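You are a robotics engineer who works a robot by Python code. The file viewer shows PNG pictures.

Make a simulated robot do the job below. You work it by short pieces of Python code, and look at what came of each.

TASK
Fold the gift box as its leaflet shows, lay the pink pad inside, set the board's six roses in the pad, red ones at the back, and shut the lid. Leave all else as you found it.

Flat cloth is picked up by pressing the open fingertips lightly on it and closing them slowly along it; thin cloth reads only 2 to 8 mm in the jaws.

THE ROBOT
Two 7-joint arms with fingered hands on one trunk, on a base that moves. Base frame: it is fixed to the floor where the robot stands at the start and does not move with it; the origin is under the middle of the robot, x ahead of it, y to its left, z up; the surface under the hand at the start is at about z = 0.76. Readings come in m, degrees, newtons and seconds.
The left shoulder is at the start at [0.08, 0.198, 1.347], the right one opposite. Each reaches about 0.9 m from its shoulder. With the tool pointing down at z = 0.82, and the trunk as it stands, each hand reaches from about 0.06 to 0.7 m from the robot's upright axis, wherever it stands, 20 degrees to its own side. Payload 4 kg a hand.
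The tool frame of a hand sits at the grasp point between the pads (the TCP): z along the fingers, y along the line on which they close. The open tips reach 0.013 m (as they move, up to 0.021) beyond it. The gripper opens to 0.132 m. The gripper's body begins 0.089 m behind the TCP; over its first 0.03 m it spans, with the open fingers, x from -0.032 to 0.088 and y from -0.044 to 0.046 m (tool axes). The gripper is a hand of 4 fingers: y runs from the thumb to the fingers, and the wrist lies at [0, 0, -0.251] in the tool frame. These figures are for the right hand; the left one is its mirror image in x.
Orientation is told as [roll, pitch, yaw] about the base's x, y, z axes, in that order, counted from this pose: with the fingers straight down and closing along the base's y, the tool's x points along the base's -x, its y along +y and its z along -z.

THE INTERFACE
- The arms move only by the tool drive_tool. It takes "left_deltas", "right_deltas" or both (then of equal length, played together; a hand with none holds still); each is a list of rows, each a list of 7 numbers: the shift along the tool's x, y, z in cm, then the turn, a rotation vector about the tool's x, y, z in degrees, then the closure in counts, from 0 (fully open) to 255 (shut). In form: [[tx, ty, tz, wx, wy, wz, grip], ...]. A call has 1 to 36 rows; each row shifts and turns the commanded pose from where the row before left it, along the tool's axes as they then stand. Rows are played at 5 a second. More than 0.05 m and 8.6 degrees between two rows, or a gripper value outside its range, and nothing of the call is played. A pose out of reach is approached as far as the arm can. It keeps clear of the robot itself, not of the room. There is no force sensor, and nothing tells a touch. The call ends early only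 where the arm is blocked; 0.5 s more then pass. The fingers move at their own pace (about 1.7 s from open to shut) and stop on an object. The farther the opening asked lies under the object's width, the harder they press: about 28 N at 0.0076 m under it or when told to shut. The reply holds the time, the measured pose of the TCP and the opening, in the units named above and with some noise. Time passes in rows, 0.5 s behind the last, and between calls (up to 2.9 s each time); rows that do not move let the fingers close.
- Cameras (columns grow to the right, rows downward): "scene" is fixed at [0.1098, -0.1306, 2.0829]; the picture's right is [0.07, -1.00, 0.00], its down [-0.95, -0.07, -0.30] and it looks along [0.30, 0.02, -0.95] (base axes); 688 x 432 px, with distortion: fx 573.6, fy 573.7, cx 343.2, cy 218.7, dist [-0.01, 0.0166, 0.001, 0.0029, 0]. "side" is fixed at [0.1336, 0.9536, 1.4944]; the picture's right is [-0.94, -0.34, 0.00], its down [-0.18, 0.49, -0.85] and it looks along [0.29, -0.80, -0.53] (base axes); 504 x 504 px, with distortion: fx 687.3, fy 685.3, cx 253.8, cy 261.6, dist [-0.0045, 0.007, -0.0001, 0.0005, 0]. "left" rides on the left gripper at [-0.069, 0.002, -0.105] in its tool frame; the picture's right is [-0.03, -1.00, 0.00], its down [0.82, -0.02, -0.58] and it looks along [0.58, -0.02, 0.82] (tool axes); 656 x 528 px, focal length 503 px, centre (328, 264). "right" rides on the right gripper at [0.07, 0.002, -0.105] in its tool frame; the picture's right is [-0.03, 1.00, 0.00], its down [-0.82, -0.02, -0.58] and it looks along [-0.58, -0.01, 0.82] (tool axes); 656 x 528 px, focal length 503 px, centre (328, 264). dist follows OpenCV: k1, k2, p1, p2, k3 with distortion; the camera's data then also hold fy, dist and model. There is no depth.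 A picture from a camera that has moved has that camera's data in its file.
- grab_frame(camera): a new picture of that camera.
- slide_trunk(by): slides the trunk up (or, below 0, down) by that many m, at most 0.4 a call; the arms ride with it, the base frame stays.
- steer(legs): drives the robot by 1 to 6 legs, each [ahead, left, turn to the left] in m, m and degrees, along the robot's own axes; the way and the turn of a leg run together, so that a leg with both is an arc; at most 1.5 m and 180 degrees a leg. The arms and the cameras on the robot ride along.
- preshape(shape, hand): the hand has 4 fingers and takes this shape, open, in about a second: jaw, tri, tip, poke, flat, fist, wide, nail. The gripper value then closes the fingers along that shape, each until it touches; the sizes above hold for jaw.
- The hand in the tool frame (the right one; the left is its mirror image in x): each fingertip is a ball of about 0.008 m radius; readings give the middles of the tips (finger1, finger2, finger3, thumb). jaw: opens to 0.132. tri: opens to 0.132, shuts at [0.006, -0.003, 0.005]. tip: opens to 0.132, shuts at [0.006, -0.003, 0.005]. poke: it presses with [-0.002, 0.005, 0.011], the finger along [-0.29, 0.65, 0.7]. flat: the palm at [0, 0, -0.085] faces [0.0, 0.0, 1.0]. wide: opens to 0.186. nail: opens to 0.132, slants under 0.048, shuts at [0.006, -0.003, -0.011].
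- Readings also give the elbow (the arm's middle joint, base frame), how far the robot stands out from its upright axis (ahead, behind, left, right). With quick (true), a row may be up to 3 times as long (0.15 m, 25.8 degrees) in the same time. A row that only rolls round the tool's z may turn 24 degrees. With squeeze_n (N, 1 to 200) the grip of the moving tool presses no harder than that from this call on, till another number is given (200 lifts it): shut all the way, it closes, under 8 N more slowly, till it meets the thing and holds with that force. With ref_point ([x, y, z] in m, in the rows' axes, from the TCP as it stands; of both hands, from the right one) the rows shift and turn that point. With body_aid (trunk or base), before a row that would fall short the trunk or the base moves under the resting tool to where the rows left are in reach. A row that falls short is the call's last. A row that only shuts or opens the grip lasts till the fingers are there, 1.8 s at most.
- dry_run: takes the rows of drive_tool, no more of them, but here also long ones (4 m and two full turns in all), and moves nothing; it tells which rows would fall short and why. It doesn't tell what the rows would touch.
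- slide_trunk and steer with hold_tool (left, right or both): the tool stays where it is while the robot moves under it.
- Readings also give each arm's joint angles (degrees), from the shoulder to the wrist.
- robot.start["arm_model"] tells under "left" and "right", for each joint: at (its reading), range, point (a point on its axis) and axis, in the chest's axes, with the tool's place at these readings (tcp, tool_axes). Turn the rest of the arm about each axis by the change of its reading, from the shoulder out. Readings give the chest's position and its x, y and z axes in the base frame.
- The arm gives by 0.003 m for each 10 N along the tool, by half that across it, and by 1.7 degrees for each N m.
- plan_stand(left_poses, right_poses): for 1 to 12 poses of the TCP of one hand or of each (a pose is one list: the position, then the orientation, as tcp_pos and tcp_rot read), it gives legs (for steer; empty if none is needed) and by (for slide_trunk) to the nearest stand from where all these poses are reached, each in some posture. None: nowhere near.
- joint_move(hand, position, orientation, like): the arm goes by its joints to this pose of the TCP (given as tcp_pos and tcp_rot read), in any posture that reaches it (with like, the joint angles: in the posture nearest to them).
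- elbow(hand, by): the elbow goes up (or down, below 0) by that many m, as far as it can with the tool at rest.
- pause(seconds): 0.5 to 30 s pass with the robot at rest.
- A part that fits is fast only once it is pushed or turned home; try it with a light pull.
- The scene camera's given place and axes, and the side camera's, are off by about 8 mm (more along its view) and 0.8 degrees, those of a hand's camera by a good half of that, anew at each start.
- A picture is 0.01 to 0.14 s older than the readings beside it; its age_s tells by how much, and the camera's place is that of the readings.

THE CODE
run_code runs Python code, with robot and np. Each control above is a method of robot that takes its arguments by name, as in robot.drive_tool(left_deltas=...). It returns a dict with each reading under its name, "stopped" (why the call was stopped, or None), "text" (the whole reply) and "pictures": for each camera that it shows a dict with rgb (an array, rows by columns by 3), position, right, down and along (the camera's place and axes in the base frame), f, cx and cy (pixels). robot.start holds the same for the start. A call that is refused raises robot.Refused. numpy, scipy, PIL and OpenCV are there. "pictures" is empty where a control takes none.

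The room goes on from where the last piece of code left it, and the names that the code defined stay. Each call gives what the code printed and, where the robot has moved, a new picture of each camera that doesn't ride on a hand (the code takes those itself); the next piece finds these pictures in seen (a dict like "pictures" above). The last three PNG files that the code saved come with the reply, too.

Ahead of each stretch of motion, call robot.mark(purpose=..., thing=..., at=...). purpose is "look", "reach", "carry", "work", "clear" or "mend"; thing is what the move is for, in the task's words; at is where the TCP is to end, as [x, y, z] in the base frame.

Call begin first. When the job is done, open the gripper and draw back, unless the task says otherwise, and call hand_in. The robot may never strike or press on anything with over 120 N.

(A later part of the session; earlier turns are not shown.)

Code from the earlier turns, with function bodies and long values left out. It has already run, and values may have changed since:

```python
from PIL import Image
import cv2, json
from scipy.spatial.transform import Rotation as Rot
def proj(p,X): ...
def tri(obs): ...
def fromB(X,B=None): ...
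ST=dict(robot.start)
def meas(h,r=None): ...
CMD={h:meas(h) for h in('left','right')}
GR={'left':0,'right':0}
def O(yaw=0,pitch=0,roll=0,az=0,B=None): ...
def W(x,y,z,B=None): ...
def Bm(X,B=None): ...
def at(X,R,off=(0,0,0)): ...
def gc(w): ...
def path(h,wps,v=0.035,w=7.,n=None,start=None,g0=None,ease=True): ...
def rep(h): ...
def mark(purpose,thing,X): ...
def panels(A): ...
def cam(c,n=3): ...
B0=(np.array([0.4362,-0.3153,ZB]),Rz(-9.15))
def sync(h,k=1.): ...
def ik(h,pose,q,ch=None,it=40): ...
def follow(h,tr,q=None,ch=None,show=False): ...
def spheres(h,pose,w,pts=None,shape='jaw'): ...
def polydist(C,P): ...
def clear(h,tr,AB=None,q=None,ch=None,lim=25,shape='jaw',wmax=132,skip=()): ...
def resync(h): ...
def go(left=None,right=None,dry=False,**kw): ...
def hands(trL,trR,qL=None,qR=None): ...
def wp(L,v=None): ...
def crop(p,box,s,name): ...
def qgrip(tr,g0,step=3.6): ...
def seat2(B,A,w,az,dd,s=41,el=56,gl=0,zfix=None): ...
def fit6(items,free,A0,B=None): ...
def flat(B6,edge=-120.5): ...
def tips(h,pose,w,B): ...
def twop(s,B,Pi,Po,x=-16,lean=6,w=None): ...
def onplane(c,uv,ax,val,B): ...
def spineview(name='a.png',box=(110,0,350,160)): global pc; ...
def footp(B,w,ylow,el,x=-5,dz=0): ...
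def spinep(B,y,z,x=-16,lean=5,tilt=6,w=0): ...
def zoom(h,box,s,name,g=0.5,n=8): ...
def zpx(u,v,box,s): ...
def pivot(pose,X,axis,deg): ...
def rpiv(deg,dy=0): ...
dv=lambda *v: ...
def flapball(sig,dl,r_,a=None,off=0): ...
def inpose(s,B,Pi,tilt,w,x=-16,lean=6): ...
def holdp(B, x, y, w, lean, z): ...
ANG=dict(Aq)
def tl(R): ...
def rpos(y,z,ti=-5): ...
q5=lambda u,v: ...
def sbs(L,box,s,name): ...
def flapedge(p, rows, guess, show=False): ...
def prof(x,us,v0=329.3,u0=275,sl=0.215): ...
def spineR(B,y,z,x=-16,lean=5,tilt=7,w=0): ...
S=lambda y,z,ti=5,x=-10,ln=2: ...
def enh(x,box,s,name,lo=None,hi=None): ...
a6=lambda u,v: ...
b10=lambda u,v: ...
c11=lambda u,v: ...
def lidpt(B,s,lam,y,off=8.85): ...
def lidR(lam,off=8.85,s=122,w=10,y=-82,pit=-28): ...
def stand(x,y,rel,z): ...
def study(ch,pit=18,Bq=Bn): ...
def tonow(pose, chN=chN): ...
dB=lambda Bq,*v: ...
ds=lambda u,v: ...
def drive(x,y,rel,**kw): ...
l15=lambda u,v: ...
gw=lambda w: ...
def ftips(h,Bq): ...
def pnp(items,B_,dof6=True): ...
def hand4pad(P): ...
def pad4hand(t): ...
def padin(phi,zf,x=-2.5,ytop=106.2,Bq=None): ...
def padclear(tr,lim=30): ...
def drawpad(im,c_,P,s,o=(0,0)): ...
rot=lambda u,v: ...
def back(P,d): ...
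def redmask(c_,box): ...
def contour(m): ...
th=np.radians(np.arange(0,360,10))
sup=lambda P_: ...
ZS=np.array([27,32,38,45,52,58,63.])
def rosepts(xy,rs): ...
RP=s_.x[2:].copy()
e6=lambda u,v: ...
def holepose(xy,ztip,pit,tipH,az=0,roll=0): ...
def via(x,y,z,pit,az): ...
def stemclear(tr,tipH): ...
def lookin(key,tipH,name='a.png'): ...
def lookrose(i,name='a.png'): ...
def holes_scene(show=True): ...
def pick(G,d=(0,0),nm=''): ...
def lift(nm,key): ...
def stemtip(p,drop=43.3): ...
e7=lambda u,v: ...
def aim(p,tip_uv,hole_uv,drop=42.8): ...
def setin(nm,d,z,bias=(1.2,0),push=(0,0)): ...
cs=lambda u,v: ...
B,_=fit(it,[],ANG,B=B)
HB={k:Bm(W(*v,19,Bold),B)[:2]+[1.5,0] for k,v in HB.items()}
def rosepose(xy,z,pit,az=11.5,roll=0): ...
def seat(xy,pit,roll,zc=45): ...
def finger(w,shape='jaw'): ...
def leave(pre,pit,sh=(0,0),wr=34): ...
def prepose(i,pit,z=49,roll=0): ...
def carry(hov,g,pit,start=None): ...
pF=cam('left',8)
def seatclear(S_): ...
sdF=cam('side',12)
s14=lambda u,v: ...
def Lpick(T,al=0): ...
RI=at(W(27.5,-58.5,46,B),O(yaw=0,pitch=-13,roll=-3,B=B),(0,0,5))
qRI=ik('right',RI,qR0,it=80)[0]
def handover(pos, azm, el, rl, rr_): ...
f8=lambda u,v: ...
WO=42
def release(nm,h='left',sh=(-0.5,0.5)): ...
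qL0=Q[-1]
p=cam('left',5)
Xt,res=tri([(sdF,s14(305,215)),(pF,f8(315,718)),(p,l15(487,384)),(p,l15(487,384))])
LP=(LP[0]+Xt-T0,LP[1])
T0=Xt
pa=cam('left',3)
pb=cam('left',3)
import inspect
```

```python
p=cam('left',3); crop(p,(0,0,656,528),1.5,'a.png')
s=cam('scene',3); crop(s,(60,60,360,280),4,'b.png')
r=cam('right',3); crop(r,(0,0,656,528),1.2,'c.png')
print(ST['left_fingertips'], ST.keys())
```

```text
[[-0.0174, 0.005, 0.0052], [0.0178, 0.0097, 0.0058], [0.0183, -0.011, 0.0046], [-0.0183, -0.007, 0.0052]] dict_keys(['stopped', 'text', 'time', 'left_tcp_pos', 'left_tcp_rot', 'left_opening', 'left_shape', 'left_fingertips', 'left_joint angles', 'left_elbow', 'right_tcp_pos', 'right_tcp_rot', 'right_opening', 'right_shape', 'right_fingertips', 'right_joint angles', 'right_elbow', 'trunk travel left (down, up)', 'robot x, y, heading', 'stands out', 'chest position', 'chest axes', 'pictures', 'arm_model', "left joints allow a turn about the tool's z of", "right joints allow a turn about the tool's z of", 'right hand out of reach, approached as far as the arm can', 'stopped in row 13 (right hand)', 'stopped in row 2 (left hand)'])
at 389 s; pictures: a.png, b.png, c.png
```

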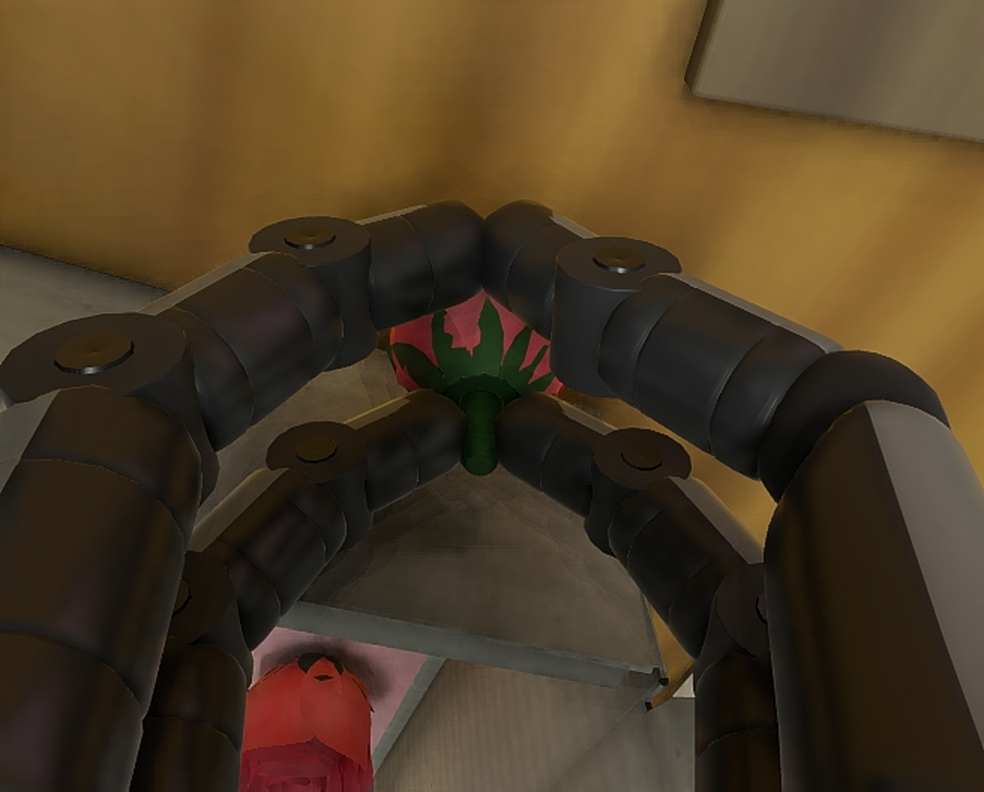

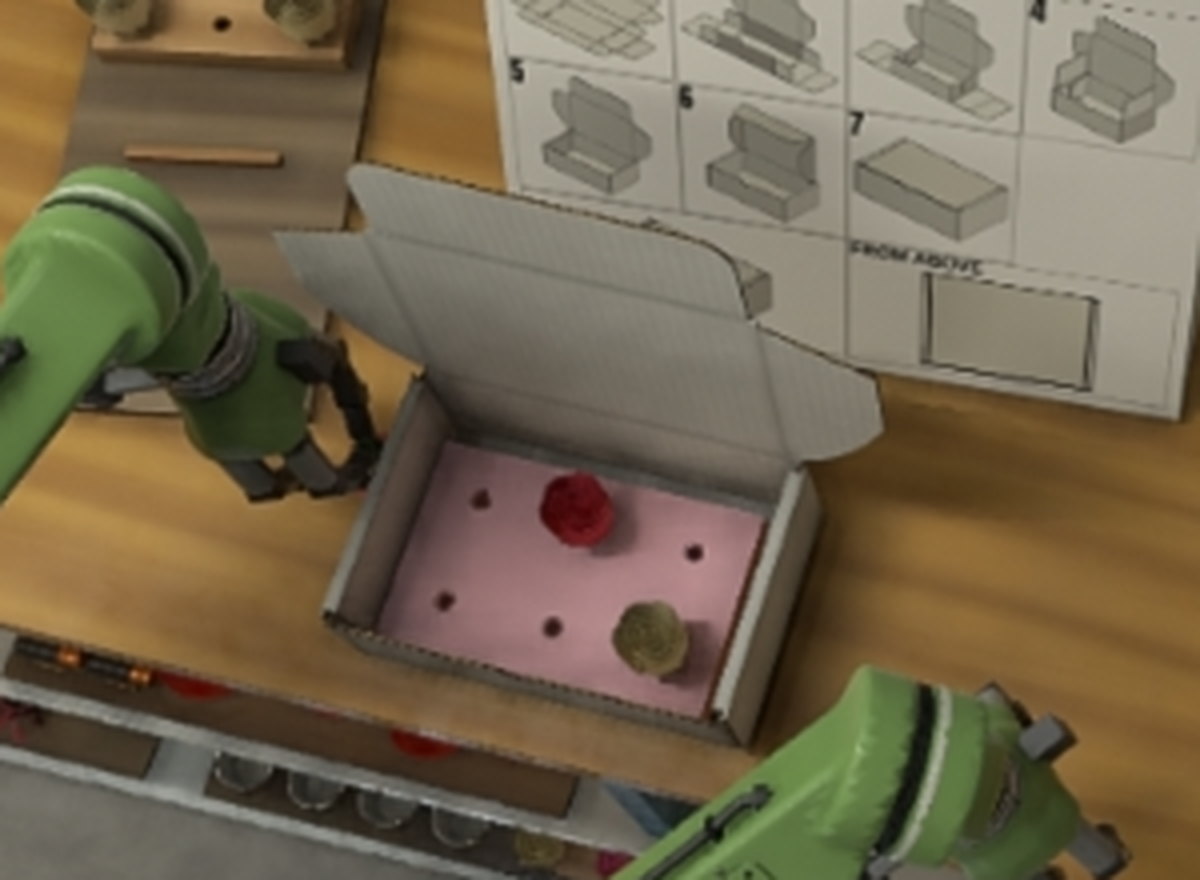

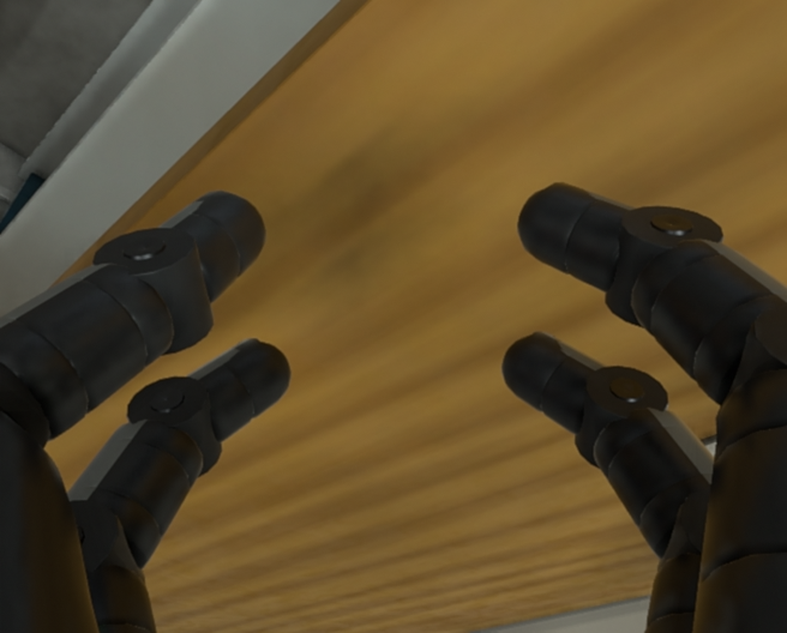

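```python
print(B, ANG, HB)
sync('left'); sync('right')
gL=GR['left']; gR=gc(42)
def plan_ho(pos,azm,el,rl,rr_,show=True):
    L,R_,u=handover(pos,azm,el,rl,rr_)
    c0=CMD['left']
    up1=(c0[0]+dB(B,-4,3,25),c0[1]); up2=(c0[0]+dB(B,-14,4,75),c0[1])
    mid=(0.5*(up2[0]+L[0])+dB(B,-6,12,22), up2[1]@Rot.from_rotvec(0.4*Rot.from_matrix(up2[1].T@L[1]).as_rotvec()).as_matrix())
    tL=path('left',wp([up1+(gL,)],0.012)+wp([up2+(gL,)],0.022)+wp([mid+(gL,),L+(gL,)],0.03),w=6.5)
    Rpre=(R_[0]+0.05*u,R_[1]); r0=CMD['right']
    rm=(0.5*(r0[0]+Rpre[0])+dB(B,-5,-10,45), r0[1]@Rot.from_rotvec(0.5*Rot.from_matrix(r0[1].T@Rpre[1]).as_rotvec()).as_matrix())
    tR=path('right',wp([rm+(gR,),Rpre+(gR,)],0.03),w=6.5)
    tR2=path('right',wp([R_+(gR,)],0.012),start=Rpre,g0=gR)
    QL=clear('left',tL,(ANG,B),lim=20,skip=('eFL','eFR','eKL','eKR'))
    QR=clear('right',tR+tR2,(ANG,B),lim=20,skip=('eFL','eFR','eKL','eKR'))
    print(len(tL),len(tR),'minJ2',QL[:,1].min().round(),QR[:,1].min().round(),hands([tL[-1]],tR2,QL[-1],QR[len(tR)-1]))
    return L,R_,u,tL,tR,tR2,QL,QR
for a in [((0,620,180),-97,-10,0,0),((0,620,180),-97,-10,20,0),((0,620,180),-97,0,20,0),((0,620,180),-97,-10,40,0),((0,620,180),-97,-10,20,-20),((0,620,180),-97,-10,20,20)]:
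    print(a); o=plan_ho(*a)
```

```text
[array([0.52477138, 0.24131556, 0.7624    ]), array([[ 0.98672922,  0.16237437,  0.        ],
       [-0.16237437,  0.98672922, -0.        ],
       [-0.        ,  0.        ,  1.        ]])] {'F': np.float64(84.50337323390538), 'K': np.float64(86.74683270120764), 'lid': np.float64(-3.670117098964914), 'tuck': np.float64(-0.9805074607028981), 'eFL': 90, 'eFR': 90, 'eKL': 90, 'eKR': 90, 'sL': 89, 'sR': 90, 'aL': 95, 'aR': 85, 'bL': 85, 'bR': 94, 'dL': np.float64(-2.6294532952143013), 'dR': np.float64(-0.7925414360671575)} {(1, 1): array([26.14249762, 77.66646069]), (1, 0): array([26.84674311,  9.60116265]), (1, -1): array([ 27.5509886, -58.4641354]), (-1, 1): array([-39.33722227,  77.07180139]), (-1, 0): array([-39.22533036,   8.79703304]), (-1, -1): array([-37.92873129, -59.0587947 ])}
((0, 620, 180), -97, -10, 0, 0)
left maxerr 0.0 at 9 margins [91. 31. 12. 60. 50. 12. 55.] end [   4.  -29.   47.   78.  114. -100. -117.] maxstep 6.0
   {'sL/fing': (13, 0), 'sL/tip': (16, 0), 'dL/fing': (16, 1), 'bL/fing': (18, 0)}
right maxerr 0.0 at 23 margins [ 68.  38.  13.  23.  12.  13. 115.] end [  19.  -22.   68.   30.  145. -134.  -57.] maxstep 11.0
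   {}
19 18 minJ2 -35.0 -28.0 (16, 5, 'tip', 'tip')
((0, 620, 180), -97, -10, 20, 0)
left maxerr 0.0 at 8 margins [91. 30. 12. 57. 48. 12. 36.] end [   4.  -24.   42.   78.  116. -102. -136.] maxstep 7.0
   {'sL/fing': (13, 0), 'sL/tip': (16, 0), 'dL/fing': (16, 1), 'bL/fing': (18, 0)}
right maxerr 0.0 at 23 margins [ 68.  38.  13.  23.  12.  13. 115.] end [  19.  -22.   68.   30.  145. -134.  -57.] maxstep 11.0
   {}
19 18 minJ2 -36.0 -28.0 (15, 5, 'tip', 'tip')
((0, 620, 180), -97, 0, 20, 0)
left maxerr 0.0 at 9 margins [91. 30. 12. 56. 37. 13. 28.] end [   3.  -21.   37.   73.  127. -101. -144.] maxstep 6.0
   {'sL/fing': (13, 0), 'sL/tip': (16, 0), 'dL/fing': (16, 1), 'bL/fing': (18, 0), 'sL/cam': (18, 20)}
right maxerr 0.0 at 17 margins [ 69.  38.  12.  33.  20.  11. 119.] end [  20.  -25.   70.   42.  136. -132.  -53.] maxstep 11.0
   {}
21 17 minJ2 -36.0 -28.0 (15, 5, 'tip', 'tip')
((0, 620, 180), -97, -10, 40, 0)
left maxerr 0.0 at 9 margins [91. 31. 12. 52. 46. 13. 18.] end [   4.  -19.   37.   79.  118. -105. -154.] maxstep 8.0
   {'sL/fing': (13, 0), 'sL/tip': (16, 0), 'dL/fing': (16, 1), 'bL/fing': (18, 0)}
right maxerr 0.0 at 23 margins [ 68.  38.  13.  23.  12.  13. 115.] end [  19.  -22.   68.   30.  145. -134.  -57.] maxstep 11.0
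   {}
20 18 minJ2 -35.0 -28.0 (18, 5, 'tip', 'tip')
((0, 620, 180), -97, -10, 20, -20)
left maxerr 0.0 at 8 margins [91. 30. 12. 57. 48. 12. 36.] end [   4.  -24.   42.   78.  116. -102. -136.] maxstep 7.0
   {'sL/fing': (13, 0), 'sL/tip': (16, 0), 'dL/fing': (16, 1), 'bL/fing': (18, 0)}
right maxerr 0.0 at 17 margins [ 70.  39.   8.  17.  17.   7. 121.] end [  19.  -22.   74.   26.  141. -135.  -37.] maxstep 12.0
   {}
19 17 minJ2 -36.0 -27.0 (18, 5, 'tip', 'tip')
((0, 620, 180), -97, -10, 20, 20)
left maxerr 0.0 at 8 margins [91. 30. 12. 57. 48. 12. 36.] end [   4.  -24.   42.   78.  116. -102. -136.] maxstep 7.0
   {'sL/fing': (13, 0), 'sL/tip': (16, 0), 'dL/fing': (16, 1), 'bL/fing': (18, 0)}
right maxerr 0.0 at 18 margins [65. 36. 15. 17.  7. 16. 92.] end [  19.  -19.   69.   21.  149. -136.  -80.] maxstep 10.0
   {'sR/body': (15, 20), 'bR/body': (15, 21)}
19 19 minJ2 -36.0 -30.0 (16, 5, 'tip', 'tip')
at 389 s; pictures: none, as the robot has not moved
```

```python
for v in [via(34,783,138,7,4),via(5,680,138,11,0),via(165,874,128,14,10)]:
    print(ik('left',v,ST['left_joint angles'])[0].round())
L,R_,u,tL,tR,tR2,QL,QR=plan_ho((0,620,180),-97,-5,20,0)
print(QL.round()); print(QR.round())
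print([Bm(t[0],B).round() for t in tL])
# rose head clearance on the way
hd=LP[1].T@(T0+np.array([0,0,-0.037])-LP[0])
Pn={k:fromB(P/1000,B) for k,P in panels(ANG).items() if not k.startswith('slot')}
for t in tL:
    c=t[0]+t[1]@hd
    d={k:(polydist(c[None],P)[0]*1000-23) for k,P in Pn.items()}; k=min(d,key=d.get); print(Bm(c,B).round(),k,round(d[k]),end=' | ')
```

```text
[ -12.  -35.   85.   71.   60. -152.    3.]
[ -30.  -28.   81.   67.   51. -147.   10.]
[   5.  -15.   74.   58.   43. -131.  -24.]
left maxerr 0.0 at 9 margins [91. 30. 12. 57. 43. 13. 32.] end [   4.  -23.   40.   75.  121. -101. -140.] maxstep 7.0
   {'sL/fing': (13, 0), 'sL/tip': (16, 0), 'dL/fing': (16, 1), 'bL/fing': (18, 0)}
right maxerr 0.0 at 17 margins [ 68.  38.  13.  29.  17.  12. 117.] end [  20.  -23.   68.   38.  140. -133.  -55.] maxstep 12.0
   {}
20 17 minJ2 -36.0 -28.0 (15, 5, 'tip', 'tip')
[[ -15.  -25.   64.   72.   54. -136.  -79.]
 [ -15.  -26.   66.   72.   55. -138.  -78.]
 [ -15.  -27.   69.   72.   57. -140.  -76.]
 [ -15.  -29.   74.   71.   61. -145.  -72.]
 [ -16.  -32.   80.   69.   64. -149.  -68.]
 [ -16.  -33.   83.   70.   67. -151.  -66.]
 [ -14.  -34.   82.   73.   71. -151.  -67.]
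 [ -11.  -35.   80.   78.   74. -147.  -71.]
 [  -7.  -36.   77.   83.   78. -141.  -76.]
 [  -4.  -36.   72.   87.   82. -135.  -83.]
 [  -1.  -36.   68.   89.   85. -130.  -89.]
 [   1.  -35.   65.   90.   88. -125.  -95.]
 [   2.  -35.   61.   90.   91. -120. -100.]
 [   4.  -34.   58.   90.   94. -116. -106.]
 [   5.  -33.   55.   89.   98. -112. -112.]
 [   5.  -31.   52.   87.  103. -108. -119.]
 [   6.  -29.   48.   84.  108. -105. -125.]
 [   5.  -27.   45.   81.  113. -103. -132.]
 [   4.  -24.   42.   77.  118. -102. -137.]
 [   4.  -23.   40.   75.  121. -101. -140.]]
[[  30.  -27.   75.   65.   46. -123.  -52.]
 [  32.  -28.   78.   63.   55. -127.  -50.]
 [  34.  -27.   80.   62.   66. -133.  -46.]
 [  35.  -26.   80.   61.   77. -140.  -41.]
 [  37.  -25.   80.   60.   88. -146.  -36.]
 [  38.  -24.   81.   59.   98. -150.  -32.]
 [  38.  -24.   82.   56.  106. -152.  -31.]
 [  39.  -24.   82.   53.  112. -152.  -30.]
 [  38.  -24.   82.   50.  117. -152.  -31.]
 [  38.  -24.   81.   47.  121. -151.  -32.]
 [  37.  -24.   81.   44.  125. -150.  -34.]
 [  36.  -23.   79.   42.  129. -149.  -36.]
 [  35.  -22.   76.   40.  133. -148.  -38.]
 [  33.  -21.   73.   37.  137. -147.  -41.]
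 [  30.  -19.   70.   35.  141. -146.  -44.]
 [  28.  -17.   67.   32.  145. -145.  -46.]
 [  26.  -16.   65.   31.  147. -145.  -48.]
 [  25.  -16.   65.   32.  147. -143.  -49.]
 [  24.  -18.   66.   33.  145. -141.  -50.]
 [  23.  -20.   67.   34.  144. -139.  -51.]
 [  22.  -21.   67.   36.  142. -136.  -53.]
 [  20.  -23.   68.   37.  141. -134.  -54.]
 [  20.  -23.   68.   38.  140. -133.  -55.]]
[array([ 26., 167.,  55.]), array([ 24., 168.,  64.]), array([ 22., 169.,  77.]), array([ 18., 170.,  99.]), array([ 14., 170., 121.]), array([ 10., 169., 133.]), array([  7., 163., 144.]), array([  4., 154., 153.]), array([  2., 144., 160.]), array([  0., 133., 164.]), array([ -1., 124., 166.]), array([ -1., 116., 166.]), array([ -2., 107., 166.]), array([ -3.,  99., 166.]), array([ -3.,  91., 165.]), array([ -3.,  82., 165.]), array([ -3.,  74., 164.]), array([ -2.,  66., 163.]), array([ -2.,  58., 162.]), array([ -1.,  54., 162.])]
[ 32. 150.  21.] sL 7 | [ 30. 151.  30.] sL 8 | [ 28. 152.  44.] sL 9 | [ 24. 153.  66.] sL 9 | [ 20. 153.  88.] sL 12 | [ 16. 151. 100.] sL 17 | [ 13. 142. 112.] sL 22 | [ 10. 130. 124.] sL 28 | [  7. 116. 135.] sL 39 | [  5. 102. 143.] bL 49 | [  3.  90. 148.] bL 57 | [  2.  80. 152.] lid 64 | [  0.  71. 156.] lid 65 | [ -1.  62. 159.] lid 67 | [ -2.  53. 163.] lid 69 | [ -3.  44. 167.] lid 70 | [ -3.  36. 170.] lid 71 | [ -4.  29. 173.] lid 72 | [ -4.  23. 176.] lid 72 | [ -4.  20. 177.] lid 72 |
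at 389 s; pictures: none, as the robot has not moved
```

```python
def slerpR(a,b,f): return a@Rot.from_rotvec(f*Rot.from_matrix(a.T@b).as_rotvec()).as_matrix()
L,R_,u=handover((5,625,178),-97,-5,15,0)
c0=CMD['left']
up1=(c0[0]+dB(B,-3,4,22),slerpR(c0[1],L[1],0.03)); up2=(c0[0]+dB(B,-8,12,62),slerpR(c0[1],L[1],0.22))
mid=(W(6,150,148,B),slerpR(c0[1],L[1],0.6))
tL=path('left',wp([up1+(gL,)],0.012)+wp([up2+(gL,)],0.022)+wp([mid+(gL,),L+(gL,)],0.03),w=6.5)
Rpre=(R_[0]+0.055*u,R_[1]); r0=CMD['right']
rm=(0.5*(r0[0]+Rpre[0])+dB(B,-5,-10,45), slerpR(r0[1],Rpre[1],0.5))
tR=path('right',wp([rm+(gR,),Rpre+(gR,)],0.03),w=6.5,n=len(tL)); tR=qgrip(tR,GR['right'])
tR2=path('right',wp([R_+(gR,)],0.012),start=Rpre,g0=gR)
QL=clear('left',tL,(ANG,B),lim=20,skip=('eFL','eFR','eKL','eKR'))
QR=clear('right',tR+tR2,(ANG,B),lim=25,skip=('eFL','eFR','eKL','eKR'))
print(len(tL),len(tR),QL[:,:2].round().T,hands(tL,tR))
for t in tL:
    c=t[0]+t[1]@hd
    d={k:(polydist(c[None],P)[0]*1000-23) for k,P in Pn.items()}; k=min(d,key=d.get); print(Bm(c,B).round(),k,round(d[k]),end=' | ')
# R from hand-over to the hole
hovR=(RI[0]+[0,0,0.028],RI[1]); print(Bm(RI[0]+RI[1]@[0,0,.005],B))
tR3=path('right',wp([(R_[0]+0.03*u,R_[1],gR),(W(22,-62,140,B),slerpR(R_[1],RI[1],0.75),gR),hovR+(gR,)],0.025),start=R_,g0=gR,w=6.5)
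Q3=clear('right',tR3,(ANG,B),q=QR[-1],lim=25,skip=('eFL','eFR','eKL','eKR')); print(Q3[:,:2].round().T)
go(left=tL,right=tR,dry=True)
```

```text
left maxerr 0.0 at 4 margins [92. 28. 24. 64. 42. 26. 35.] end [   5.  -26.   47.   69.  122. -102. -137.] maxstep 7.0
   {'sL/fing': (13, 0), 'sL/tip': (16, 0), 'dL/fing': (16, 0), 'bL/fing': (18, 0)}
right maxerr 0.0 at 17 margins [ 69.  38.  13.  28.  17.  12. 116.] end [  19.  -23.   67.   38.  139. -131.  -56.] maxstep 11.0
   {}
17 17 [[-15. -14. -13.  -8.  -3.   1.   5.   8.  10.  12.  13.  14.  13.  12.
    9.   6.   5.]
 [-25. -26. -28. -32. -34. -36. -37. -38. -38. -38. -37. -36. -35. -33.
  -30. -28. -26.]] (70, 16, 'tip', 'tip')
[ 32. 150.  22.] sL 7 | [ 30. 151.  32.] sL 7 | [ 28. 152.  45.] sL 8 | [ 26. 153.  64.] sL 9 | [ 24. 152.  82.] sL 9 | [ 22. 148.  95.] sL 12 | [ 19. 143. 107.] sL 17 | [ 16. 136. 117.] sL 24 | [ 13. 127. 127.] sL 31 | [ 10. 119. 136.] sL 40 | [  8. 110. 143.] bL 48 | [  6.  99. 150.] bL 56 | [  4.  84. 157.] lid 62 | [  3.  68. 163.] lid 64 | [  2.  50. 169.] lid 65 | [  2.  34. 173.] lid 66 | [  2.  25. 175.] lid 67 | [ 27.5 -58.5  46. ]
right maxerr 0.0 at 9 margins [ 83.  43.  19.  31.  21.  24. 118.] end [ -10.  -20.   61.   74.   44. -128.  -50.] maxstep 9.0
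   {'bR/tip': (14, 17), 'bR/fing': (14, 17), 'sR/fing': (17, 17), 'sR/tip': (18, 17)}
[[ 20.  23.  23.  24.  24.  24.  24.  22.  20.  18.  15.  11.   7.   4.
   -0.  -4.  -8. -10.]
 [-21. -18. -17. -16. -16. -16. -17. -18. -19. -21. -21. -22. -22. -23.
  -22. -21. -21. -20.]]
dry 17 every row is in reach
left fingertips at the last pose, as now bent (base frame): [[0.529, 0.297, 0.906], [0.531, 0.296, 0.942], [0.549, 0.291, 0.939], [0.539, 0.295, 0.904]]
right fingertips at the last pose, as now bent (base frame): [[0.494, 0.216, 0.963], [0.525, 0.199, 0.966], [0.533, 0.199, 0.901], [0.501, 0.217, 0.897]]
at 389 s; pictures: scene, side
```

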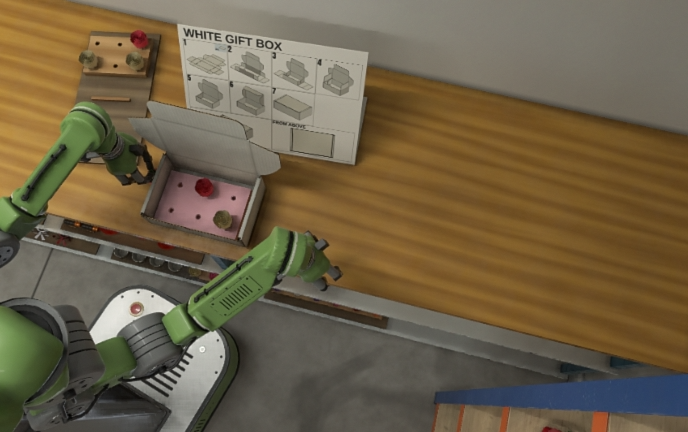

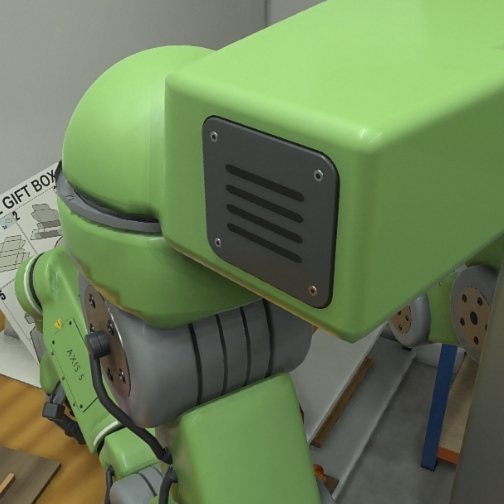

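```python
def ho2(pos,azm,el,rl,rr_,f=0.4,fy=0.62,zm=150):
    L,R_,u=handover(pos,azm,el,rl,rr_); c0=CMD['left']
    up1=(c0[0]+dB(B,-2,2,22),c0[1]); up2=(c0[0]+dB(B,-6,1,72),c0[1])
    a=Bm(up2[0],B); b=Bm(L[0],B); m=a+fy*(b-a); m[2]=zm
    mid=(W(*m,B),slerpR(c0[1],L[1],f))
    tL=path('left',wp([up1+(gL,)],0.012)+wp([up2+(gL,)],0.022)+wp([mid+(gL,),L+(gL,)],0.03),w=6.5)
    Rpre=(R_[0]+0.055*u,R_[1]); r0=CMD['right']
    rm=(0.5*(r0[0]+Rpre[0])+dB(B,-5,-10,45), slerpR(r0[1],Rpre[1],0.5))
    tR=path('right',wp([rm+(gR,),Rpre+(gR,)],0.03),w=6.5,n=len(tL)); tR=qgrip(tR,GR['right'])
    tR2=path('right',wp([R_+(gR,)],0.012),start=Rpre,g0=gR)
    QL=clear('left',tL,(ANG,B),lim=20,skip=('eFL','eFR','eKL','eKR'))
    QR=clear('right',tR+tR2,(ANG,B),lim=25,skip=('eFL','eFR','eKL','eKR'))
    print(len(tL),len(tR),QL[:,:2].round().T.tolist(),QR[:,1].min().round(),hands(tL,tR))
    print(min([(round(min(polydist((t[0]+t[1]@hd)[None],P)[0]*1000-23 for P in Pn.values())),i) for i,t in enumerate(tL)]))
    return L,R_,u,tL,tR,tR2,QL,QR
for a in [((5,620,178),-97,-5,15,0,0.3,0.62,152),((5,600,178),-97,-5,15,0,0.3,0.62,152),((10,600,178),-97,-10,15,0,0.2,0.6,152),((10,590,178),-97,-5,15,0,0.25,0.65,152)]:
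    print(a); o=ho2(*a)
```

```text
((5, 620, 178), -97, -5, 15, 0, 0.3, 0.62, 152)
left maxerr 0.0 at 17 margins [92. 35. 14. 61. 43. 14. 36.] end [   4.  -23.   41.   74.  121. -101. -136.] maxstep 7.0
   {'sL/fing': (13, 0), 'dL/fing': (15, 1), 'sL/tip': (16, 0), 'bL/fing': (18, 0)}
right maxerr 0.0 at 20 margins [ 68.  38.  13.  27.  17.  12. 116.] end [  19.  -22.   67.   36.  140. -132.  -56.] maxstep 10.0
   {}
20 20 [[-15.0, -15.0, -15.0, -15.0, -15.0, -15.0, -15.0, -13.0, -11.0, -9.0, -7.0, -5.0, -3.0, -1.0, 0.0, 2.0, 3.0, 4.0, 4.0, 4.0], [-25.0, -26.0, -27.0, -28.0, -30.0, -30.0, -30.0, -30.0, -30.0, -30.0, -31.0, -31.0, -31.0, -31.0, -30.0, -29.0, -28.0, -26.0, -24.0, -23.0]] -28.0 (70, 19, 'tip', 'tip')
(7, 0)
((5, 600, 178), -97, -5, 15, 0, 0.3, 0.62, 152)
left maxerr 0.0 at 17 margins [91. 36. 14. 62. 45. 14. 34.] end [   1.  -21.   40.   74.  119.  -96. -138.] maxstep 7.0
   {'sL/cam': (11, 19), 'sL/fing': (13, 0), 'dL/fing': (15, 1), 'bL/cam': (15, 19), 'sL/tip': (16, 0), 'bL/fing': (18, 0)}
right maxerr 0.0 at 20 margins [ 68.  39.  13.  18.  15.  12. 117.] end [  22.  -19.   70.   28.  142. -136.  -55.] maxstep 10.0
   {}
20 20 [[-15.0, -15.0, -15.0, -15.0, -15.0, -16.0, -15.0, -15.0, -13.0, -11.0, -9.0, -7.0, -6.0, -4.0, -3.0, -1.0, -1.0, 0.0, 0.0, 1.0], [-25.0, -26.0, -27.0, -28.0, -30.0, -30.0, -30.0, -29.0, -29.0, -29.0, -29.0, -29.0, -29.0, -29.0, -28.0, -28.0, -26.0, -24.0, -23.0, -21.0]] -27.0 (70, 19, 'tip', 'tip')
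(7, 0)
((10, 600, 178), -97, -10, 15, 0, 0.2, 0.6, 152)
left maxerr 0.0 at 16 margins [89. 36. 14. 62. 50. 14. 39.] end [   1.  -22.   42.   76.  114.  -98. -133.] maxstep 7.0
   {'sL/fing': (13, 0), 'dL/fing': (15, 1), 'sL/tip': (16, 0), 'bL/fing': (18, 0)}
right maxerr 0.1 at 24 margins [ 67.  39.  14.  14.  11.  13. 114.] end [  21.  -16.   68.   22.  146. -137.  -58.] maxstep 10.0
   {'bR/fing': (23, 18), 'sR/fing': (25, 18)}
19 19 [[-15.0, -15.0, -15.0, -15.0, -15.0, -16.0, -18.0, -17.0, -15.0, -13.0, -11.0, -9.0, -7.0, -5.0, -3.0, -2.0, -0.0, 1.0, 1.0], [-25.0, -26.0, -27.0, -28.0, -30.0, -29.0, -27.0, -26.0, -26.0, -26.0, -27.0, -27.0, -27.0, -27.0, -27.0, -26.0, -24.0, -23.0, -22.0]] -27.0 (70, 18, 'tip', 'tip')
(7, 0)
((10, 590, 178), -97, -5, 15, 0, 0.25, 0.65, 152)
left maxerr 0.0 at 16 margins [90. 36. 14. 62. 46. 14. 34.] end [  -1.  -19.   38.   74.  118.  -95. -138.] maxstep 8.0
   {'sL/cam': (2, 18), 'bL/cam': (6, 18), 'sL/fing': (13, 0), 'dL/fing': (15, 1), 'sL/tip': (16, 0), 'bL/fing': (18, 0)}
right maxerr 0.1 at 24 margins [ 68.  39.  13.  15.  14.  12. 117.] end [  22.  -17.   70.   24.  142. -138.  -55.] maxstep 10.0
   {}
19 19 [[-15.0, -15.0, -15.0, -15.0, -15.0, -16.0, -17.0, -17.0, -15.0, -13.0, -11.0, -8.0, -7.0, -5.0, -3.0, -2.0, -1.0, -1.0, -1.0], [-25.0, -26.0, -27.0, -28.0, -30.0, -29.0, -27.0, -25.0, -26.0, -26.0, -26.0, -27.0, -27.0, -26.0, -25.0, -24.0, -22.0, -20.0, -19.0]] -27.0 (70, 18, 'tip', 'tip')
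(7, 0)
at 389 s; pictures: none, as the robot has not moved
```

```python
L,R_,u,tL,tR,tR2,QL,QR=ho2((8,617,186),-97,-6,15,0,0.28,0.62,156)
mark('mend','fallen red rose',L[0])
go(left=tL,right=tR)
rep('left'); rep('right'); print(ST['left_fingertips'])
p=cam('left',3); crop(p,(0,0,656,528),1.5,'a.png')
s=cam('scene',3); crop(s,(110,90,310,260),5,'b.png')
r=cam('right',3); crop(r,(0,0,656,528),1.5,'c.png')
```

```text
left maxerr 0.0 at 16 margins [92. 36. 14. 61. 44. 14. 38.] end [   4.  -23.   42.   75.  120. -101. -134.] maxstep 7.0
   {'sL/fing': (13, 0), 'dL/fing': (15, 1), 'sL/tip': (16, 0), 'bL/fing': (18, 0)}
right maxerr 0.0 at 19 margins [ 68.  39.  13.  26.  15.  12. 117.] end [  19.  -21.   68.   35.  141. -132.  -55.] maxstep 10.0
   {}
19 19 [[-15.0, -15.0, -15.0, -15.0, -15.0, -15.0, -15.0, -13.0, -11.0, -9.0, -7.0, -4.0, -2.0, -1.0, 1.0, 2.0, 3.0, 3.0, 4.0], [-25.0, -26.0, -27.0, -28.0, -30.0, -30.0, -29.0, -29.0, -29.0, -30.0, -30.0, -30.0, -30.0, -29.0, -29.0, -27.0, -26.0, -24.0, -23.0]] -27.0 (70, 18, 'tip', 'tip')
(7, 0)
left tcp(box) [  6.9  52.2 167.5] err [ 1.7  0.1 -0.2] [-0.  -0.1  0.2] open 0.0007 q [3.9, -24.7, 45.6, 72.6, 119.9, -100.9, -134.7]
right tcp(box) [ -5.4 -46.6 176. ] err [-0.9  1.9  0.7] [ 0.2 -0.3  0. ] open 0.0416 q [25.9, -14.2, 74.1, 14.8, 147.0, -145.0, -53.0]
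left tcp(box) [  6.9  52.2 167.5] err [ 1.7  0.1 -0.2] [-0.  -0.1  0.2] open 0.0007 q [3.9, -24.7, 45.6, 72.6, 119.9, -100.9, -134.7]
right tcp(box) [ -5.4 -46.6 176. ] err [-0.9  1.9  0.7] [ 0.2 -0.3  0. ] open 0.0416 q [25.9, -14.2, 74.1, 14.8, 147.0, -145.0, -53.0]
[[-0.0178, 0.0051, 0.0035], [0.0176, 0.0094, 0.005], [0.0175, -0.0106, 0.0046], [-0.0184, -0.0064, 0.0037]]
at 393 s; pictures: scene, side, a.png, b.png, c.png
```

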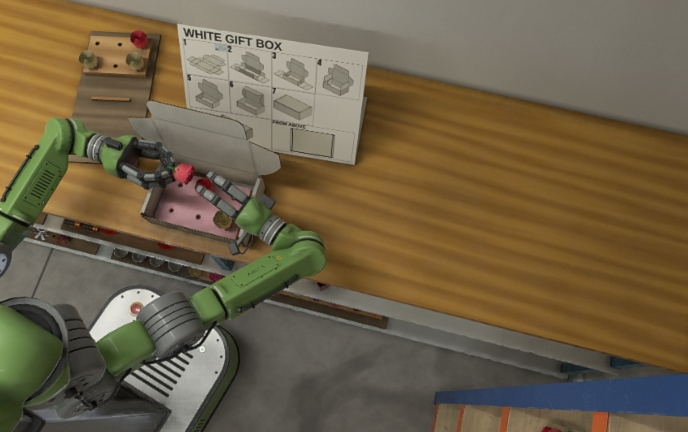

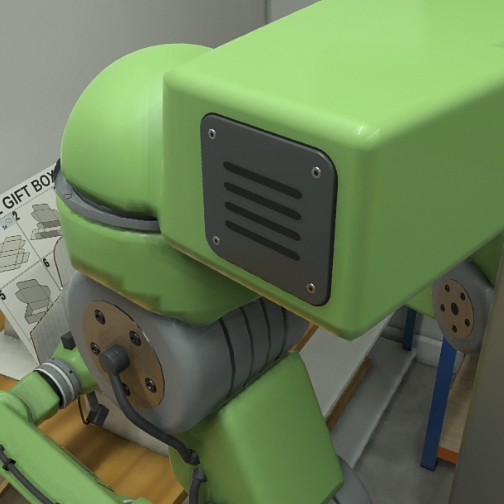

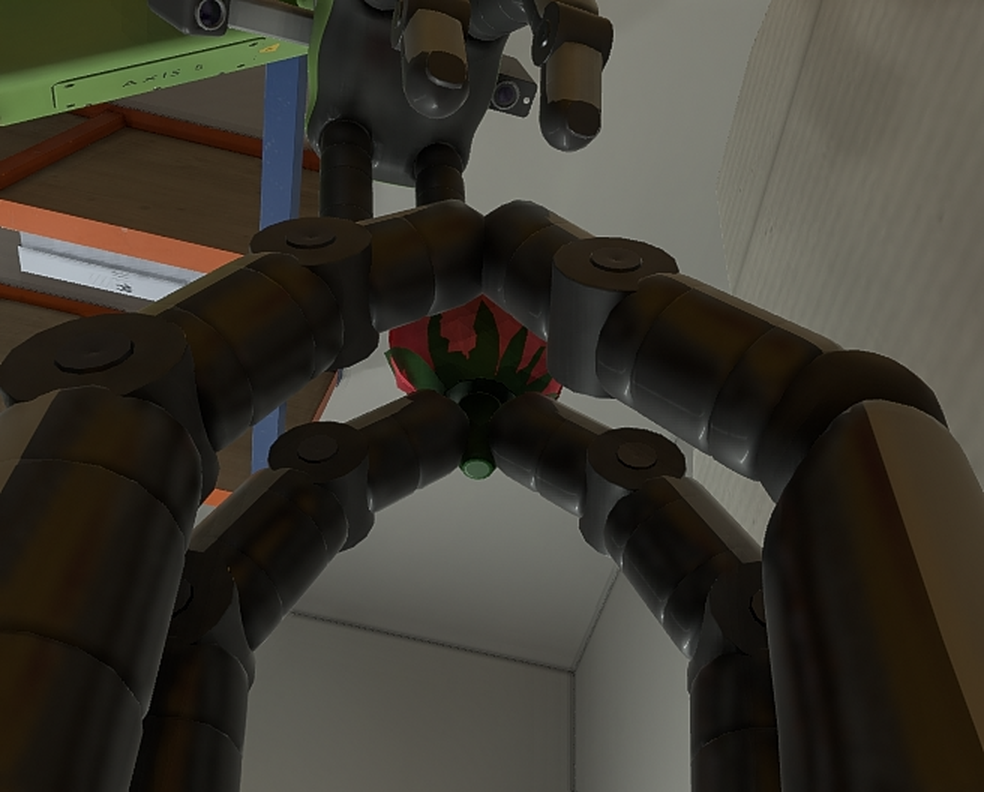

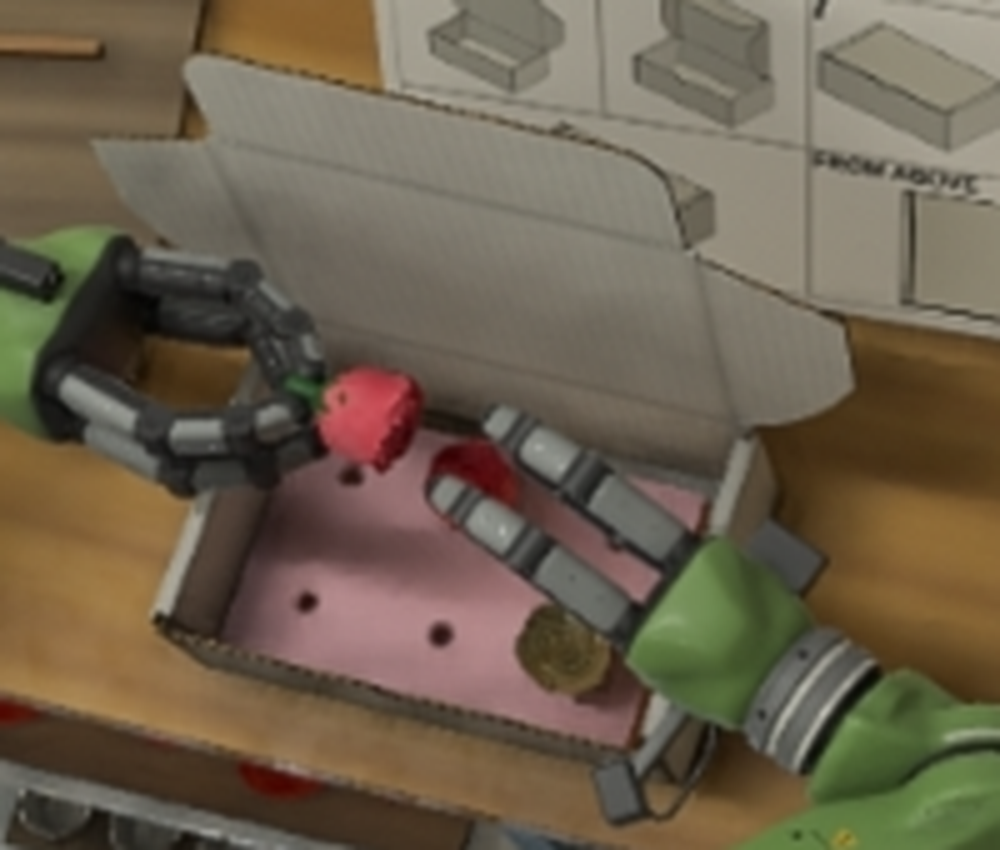

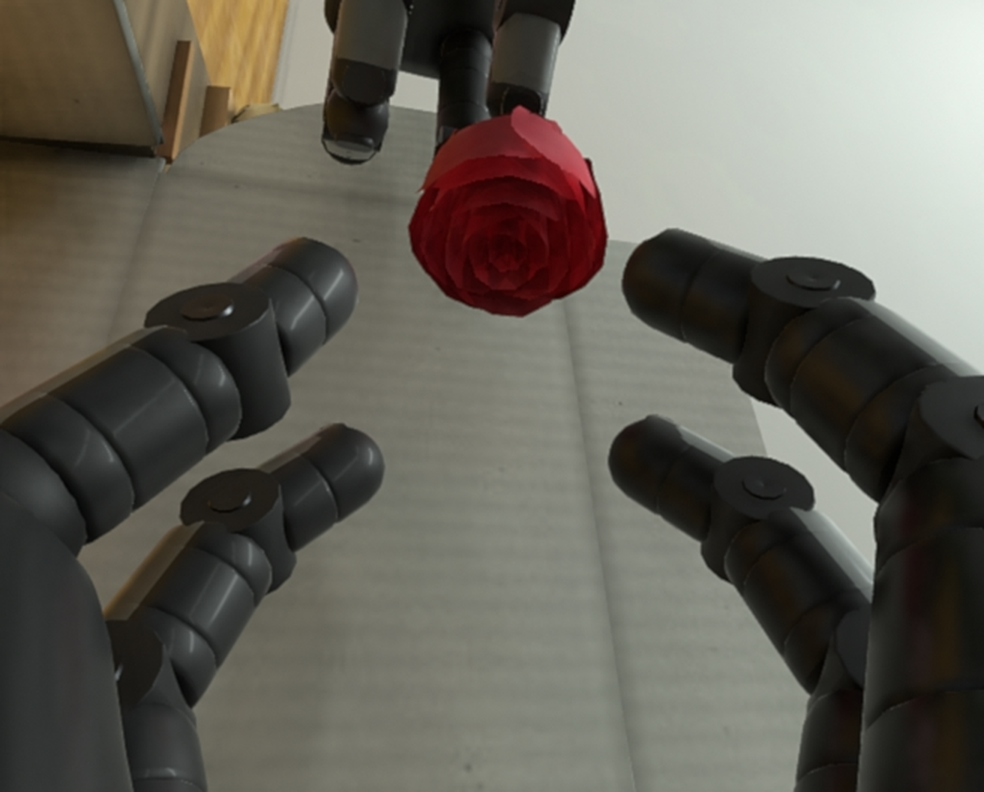

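```python
print(RP)
Lm=meas('left'); M=Lm[1]@LP[1].T; Tn=Lm[0]+M@(T0-LP[0]); un=M@np.array([0,0,-1.])
print(Bm(Tn,B),un@B[1],u@B[1])
def rosegen(T,ax):
    e1=np.cross(ax,[0.3,0.2,1]); e1/=np.linalg.norm(e1); e2=np.cross(ax,e1)
    P=rosepts((0,0),RP); P=np.array([Bm(x,B0) for x in P]); 
    return P,e1,e2
P,e1,e2=rosegen(Tn,un); print(sorted(set((round(np.hypot(a[0],a[1]),1),round(a[2],1)) for a in P))[:40])
```

```text
[13.26826539 18.46547626 19.00013687 21.14136351 20.5        20.51585007
 13.36697958]
[ 10.6  53.6 185.8] [-0.11355808 -0.98802303 -0.1044751 ] [-0.11784599 -0.98751513 -0.10452846]
[(np.float64(13.3), np.float64(27.0)), (np.float64(13.3), np.float64(63.0)), (np.float64(13.4), np.float64(63.0)), (np.float64(18.5), np.float64(32.0)), (np.float64(19.0), np.float64(38.0)), (np.float64(20.5), np.float64(52.0)), (np.float64(20.5), np.float64(58.0)), (np.float64(20.6), np.float64(52.0)), (np.float64(20.6), np.float64(58.0)), (np.float64(21.1), np.float64(45.0)), (np.float64(21.2), np.float64(45.0))]
at 393 s; pictures: none, as the robot has not moved
```

```python
def rose3(T,ax,z0=4.7):
    e1=np.cross(ax,[0.3,0.2,1]); e1/=np.linalg.norm(e1); e2=np.cross(ax,e1)
    return np.array([T+ax*(z-z0)/1000+r_/1000*(e1*np.cos(a)+e2*np.sin(a)) for z,r_ in zip(ZS,RP) for a in th])
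def ovr(p,T,ax,box,s,name,z0):
    im=np.array(Image.fromarray(p['rgb']).crop(box).resize(((box[2]-box[0])*s,(box[3]-box[1])*s),Image.LANCZOS))
    uv=(proj(p,rose3(T,ax,z0))+0.5-box[:2])*s-0.5; cv2.polylines(im,[cv2.convexHull(uv.astype('int32'))],True,(0,255,255),1)
    for k in (0,0.017,0.0433,0.058):
        uv=(proj(p,T+k*ax)+0.5-box[:2])*s-0.5; cv2.circle(im,(int(uv[0]),int(uv[1])),3,(255,255,0),-1)
    Image.fromarray(im).save(name)
ovr(r,Tn,un,(230,30,450,250),4,'a.png',7); ovr(s,Tn,un,(155,145,215,205),14,'b.png',7); ovr(p,Tn,un,(220,150,420,350),4,'c.png',7)
```

```text
at 393 s; pictures: a.png, b.png, c.png
```

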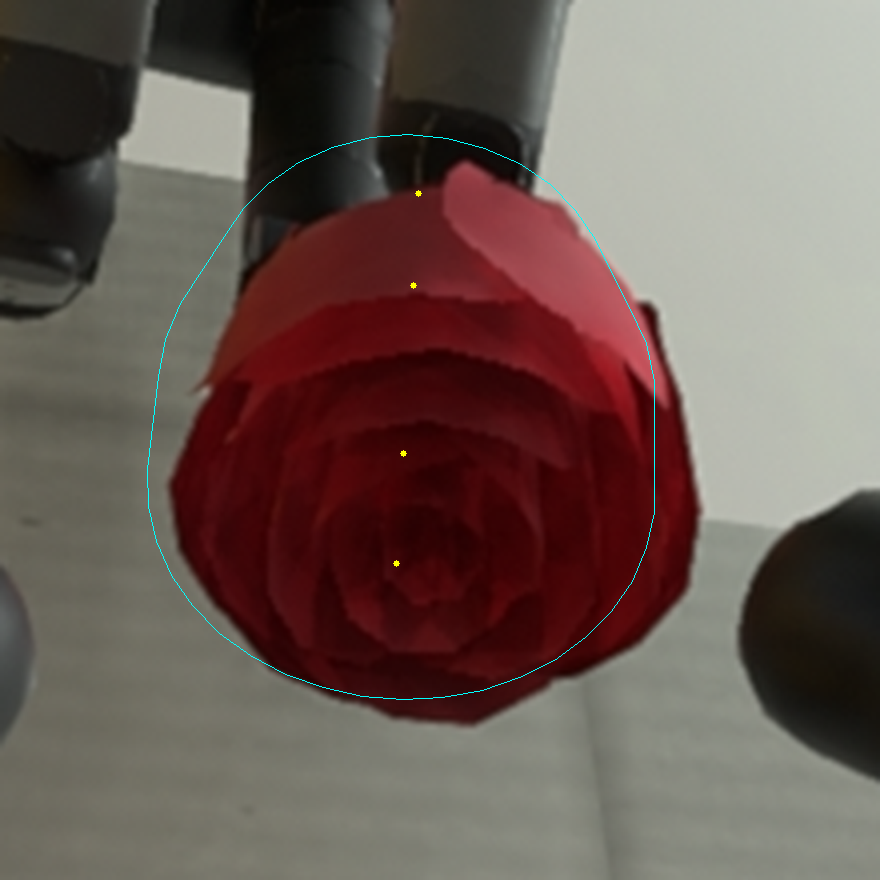

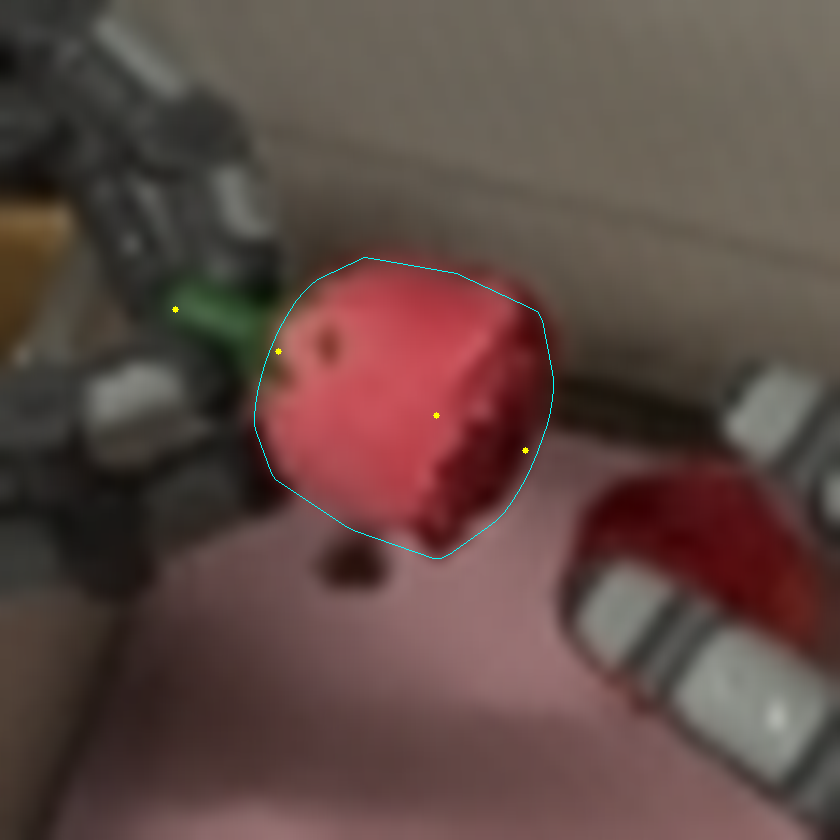

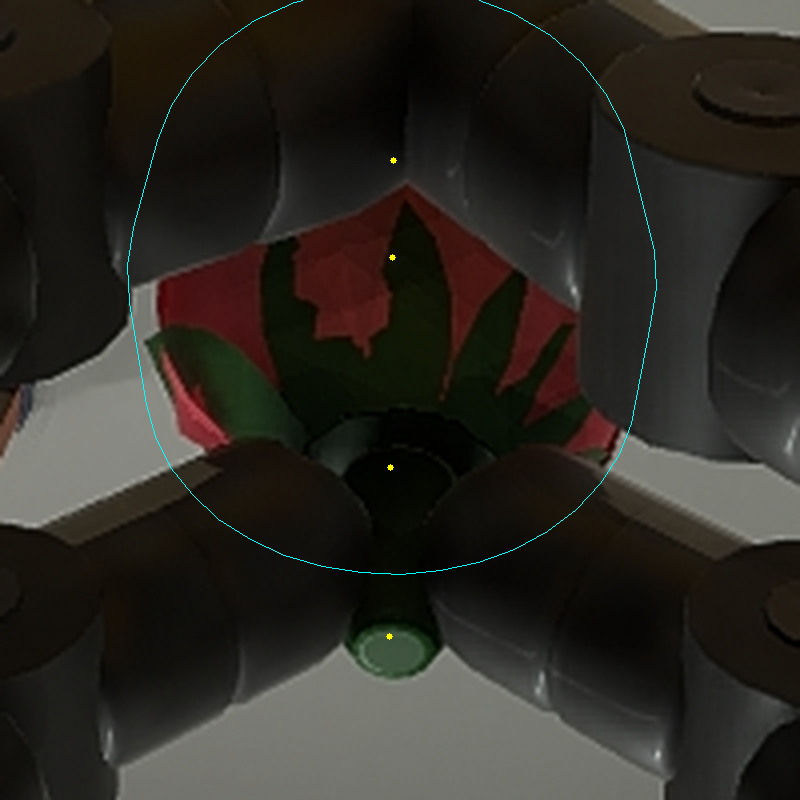

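```python
sync('right')
Tn2=Tn+dv(1.8,0,2.2)
Rg=at(Tn2+0.043*un,R_[1],(0,0,5))
t2=path('right',wp([Rg+(gR,)],0.014))
clear('right',t2,(ANG,B),lim=20,skip=('eFL','eFR','eKL','eKR')); print(hands([CMD['left']+(GR['left'],)],t2))
mark('mend','fallen red rose',Rg[0])
go(right=t2); rep('right'); rep('left')
p=cam('left',3); s=cam('scene',3); r=cam('right',3)
ovr(r,Tn2,un,(160,110,520,440),3,'a.png',7); ovr(s,Tn2,un,(150,135,230,215),11,'b.png',7); crop(p,(150,60,500,350),3,'c.png')
```

```text
right maxerr 0.0 at 5 margins [ 82.  44.  18.  15.  18.  20. 113.] end [  19.  -22.   77.   22.  140. -132.  -59.] maxstep 3.0
   {}
(14, 5, 'tip', 'tip')
right tcp(box) [  5.    5.9 183.4] err [-0.8 -0.5  0.2] [ 0.2 -0.2 -0.1] open 0.0416 q [19.0, -22.3, 77.8, 21.8, 139.7, -131.9, -59.8]
right tcp(box) [  5.    5.9 183.4] err [-0.8 -0.5  0.2] [ 0.2 -0.2 -0.1] open 0.0416 q [19.0, -22.3, 77.8, 21.8, 139.7, -131.9, -59.8]
left tcp(box) [  6.7  52.3 167.5] err [ 1.5  0.2 -0.2] [ 0.1 -0.1  0.2] open 0.0007 q [3.9, -24.7, 45.7, 72.6, 119.8, -100.9, -134.6]
at 395 s; pictures: scene, side, a.png, b.png, c.png
```

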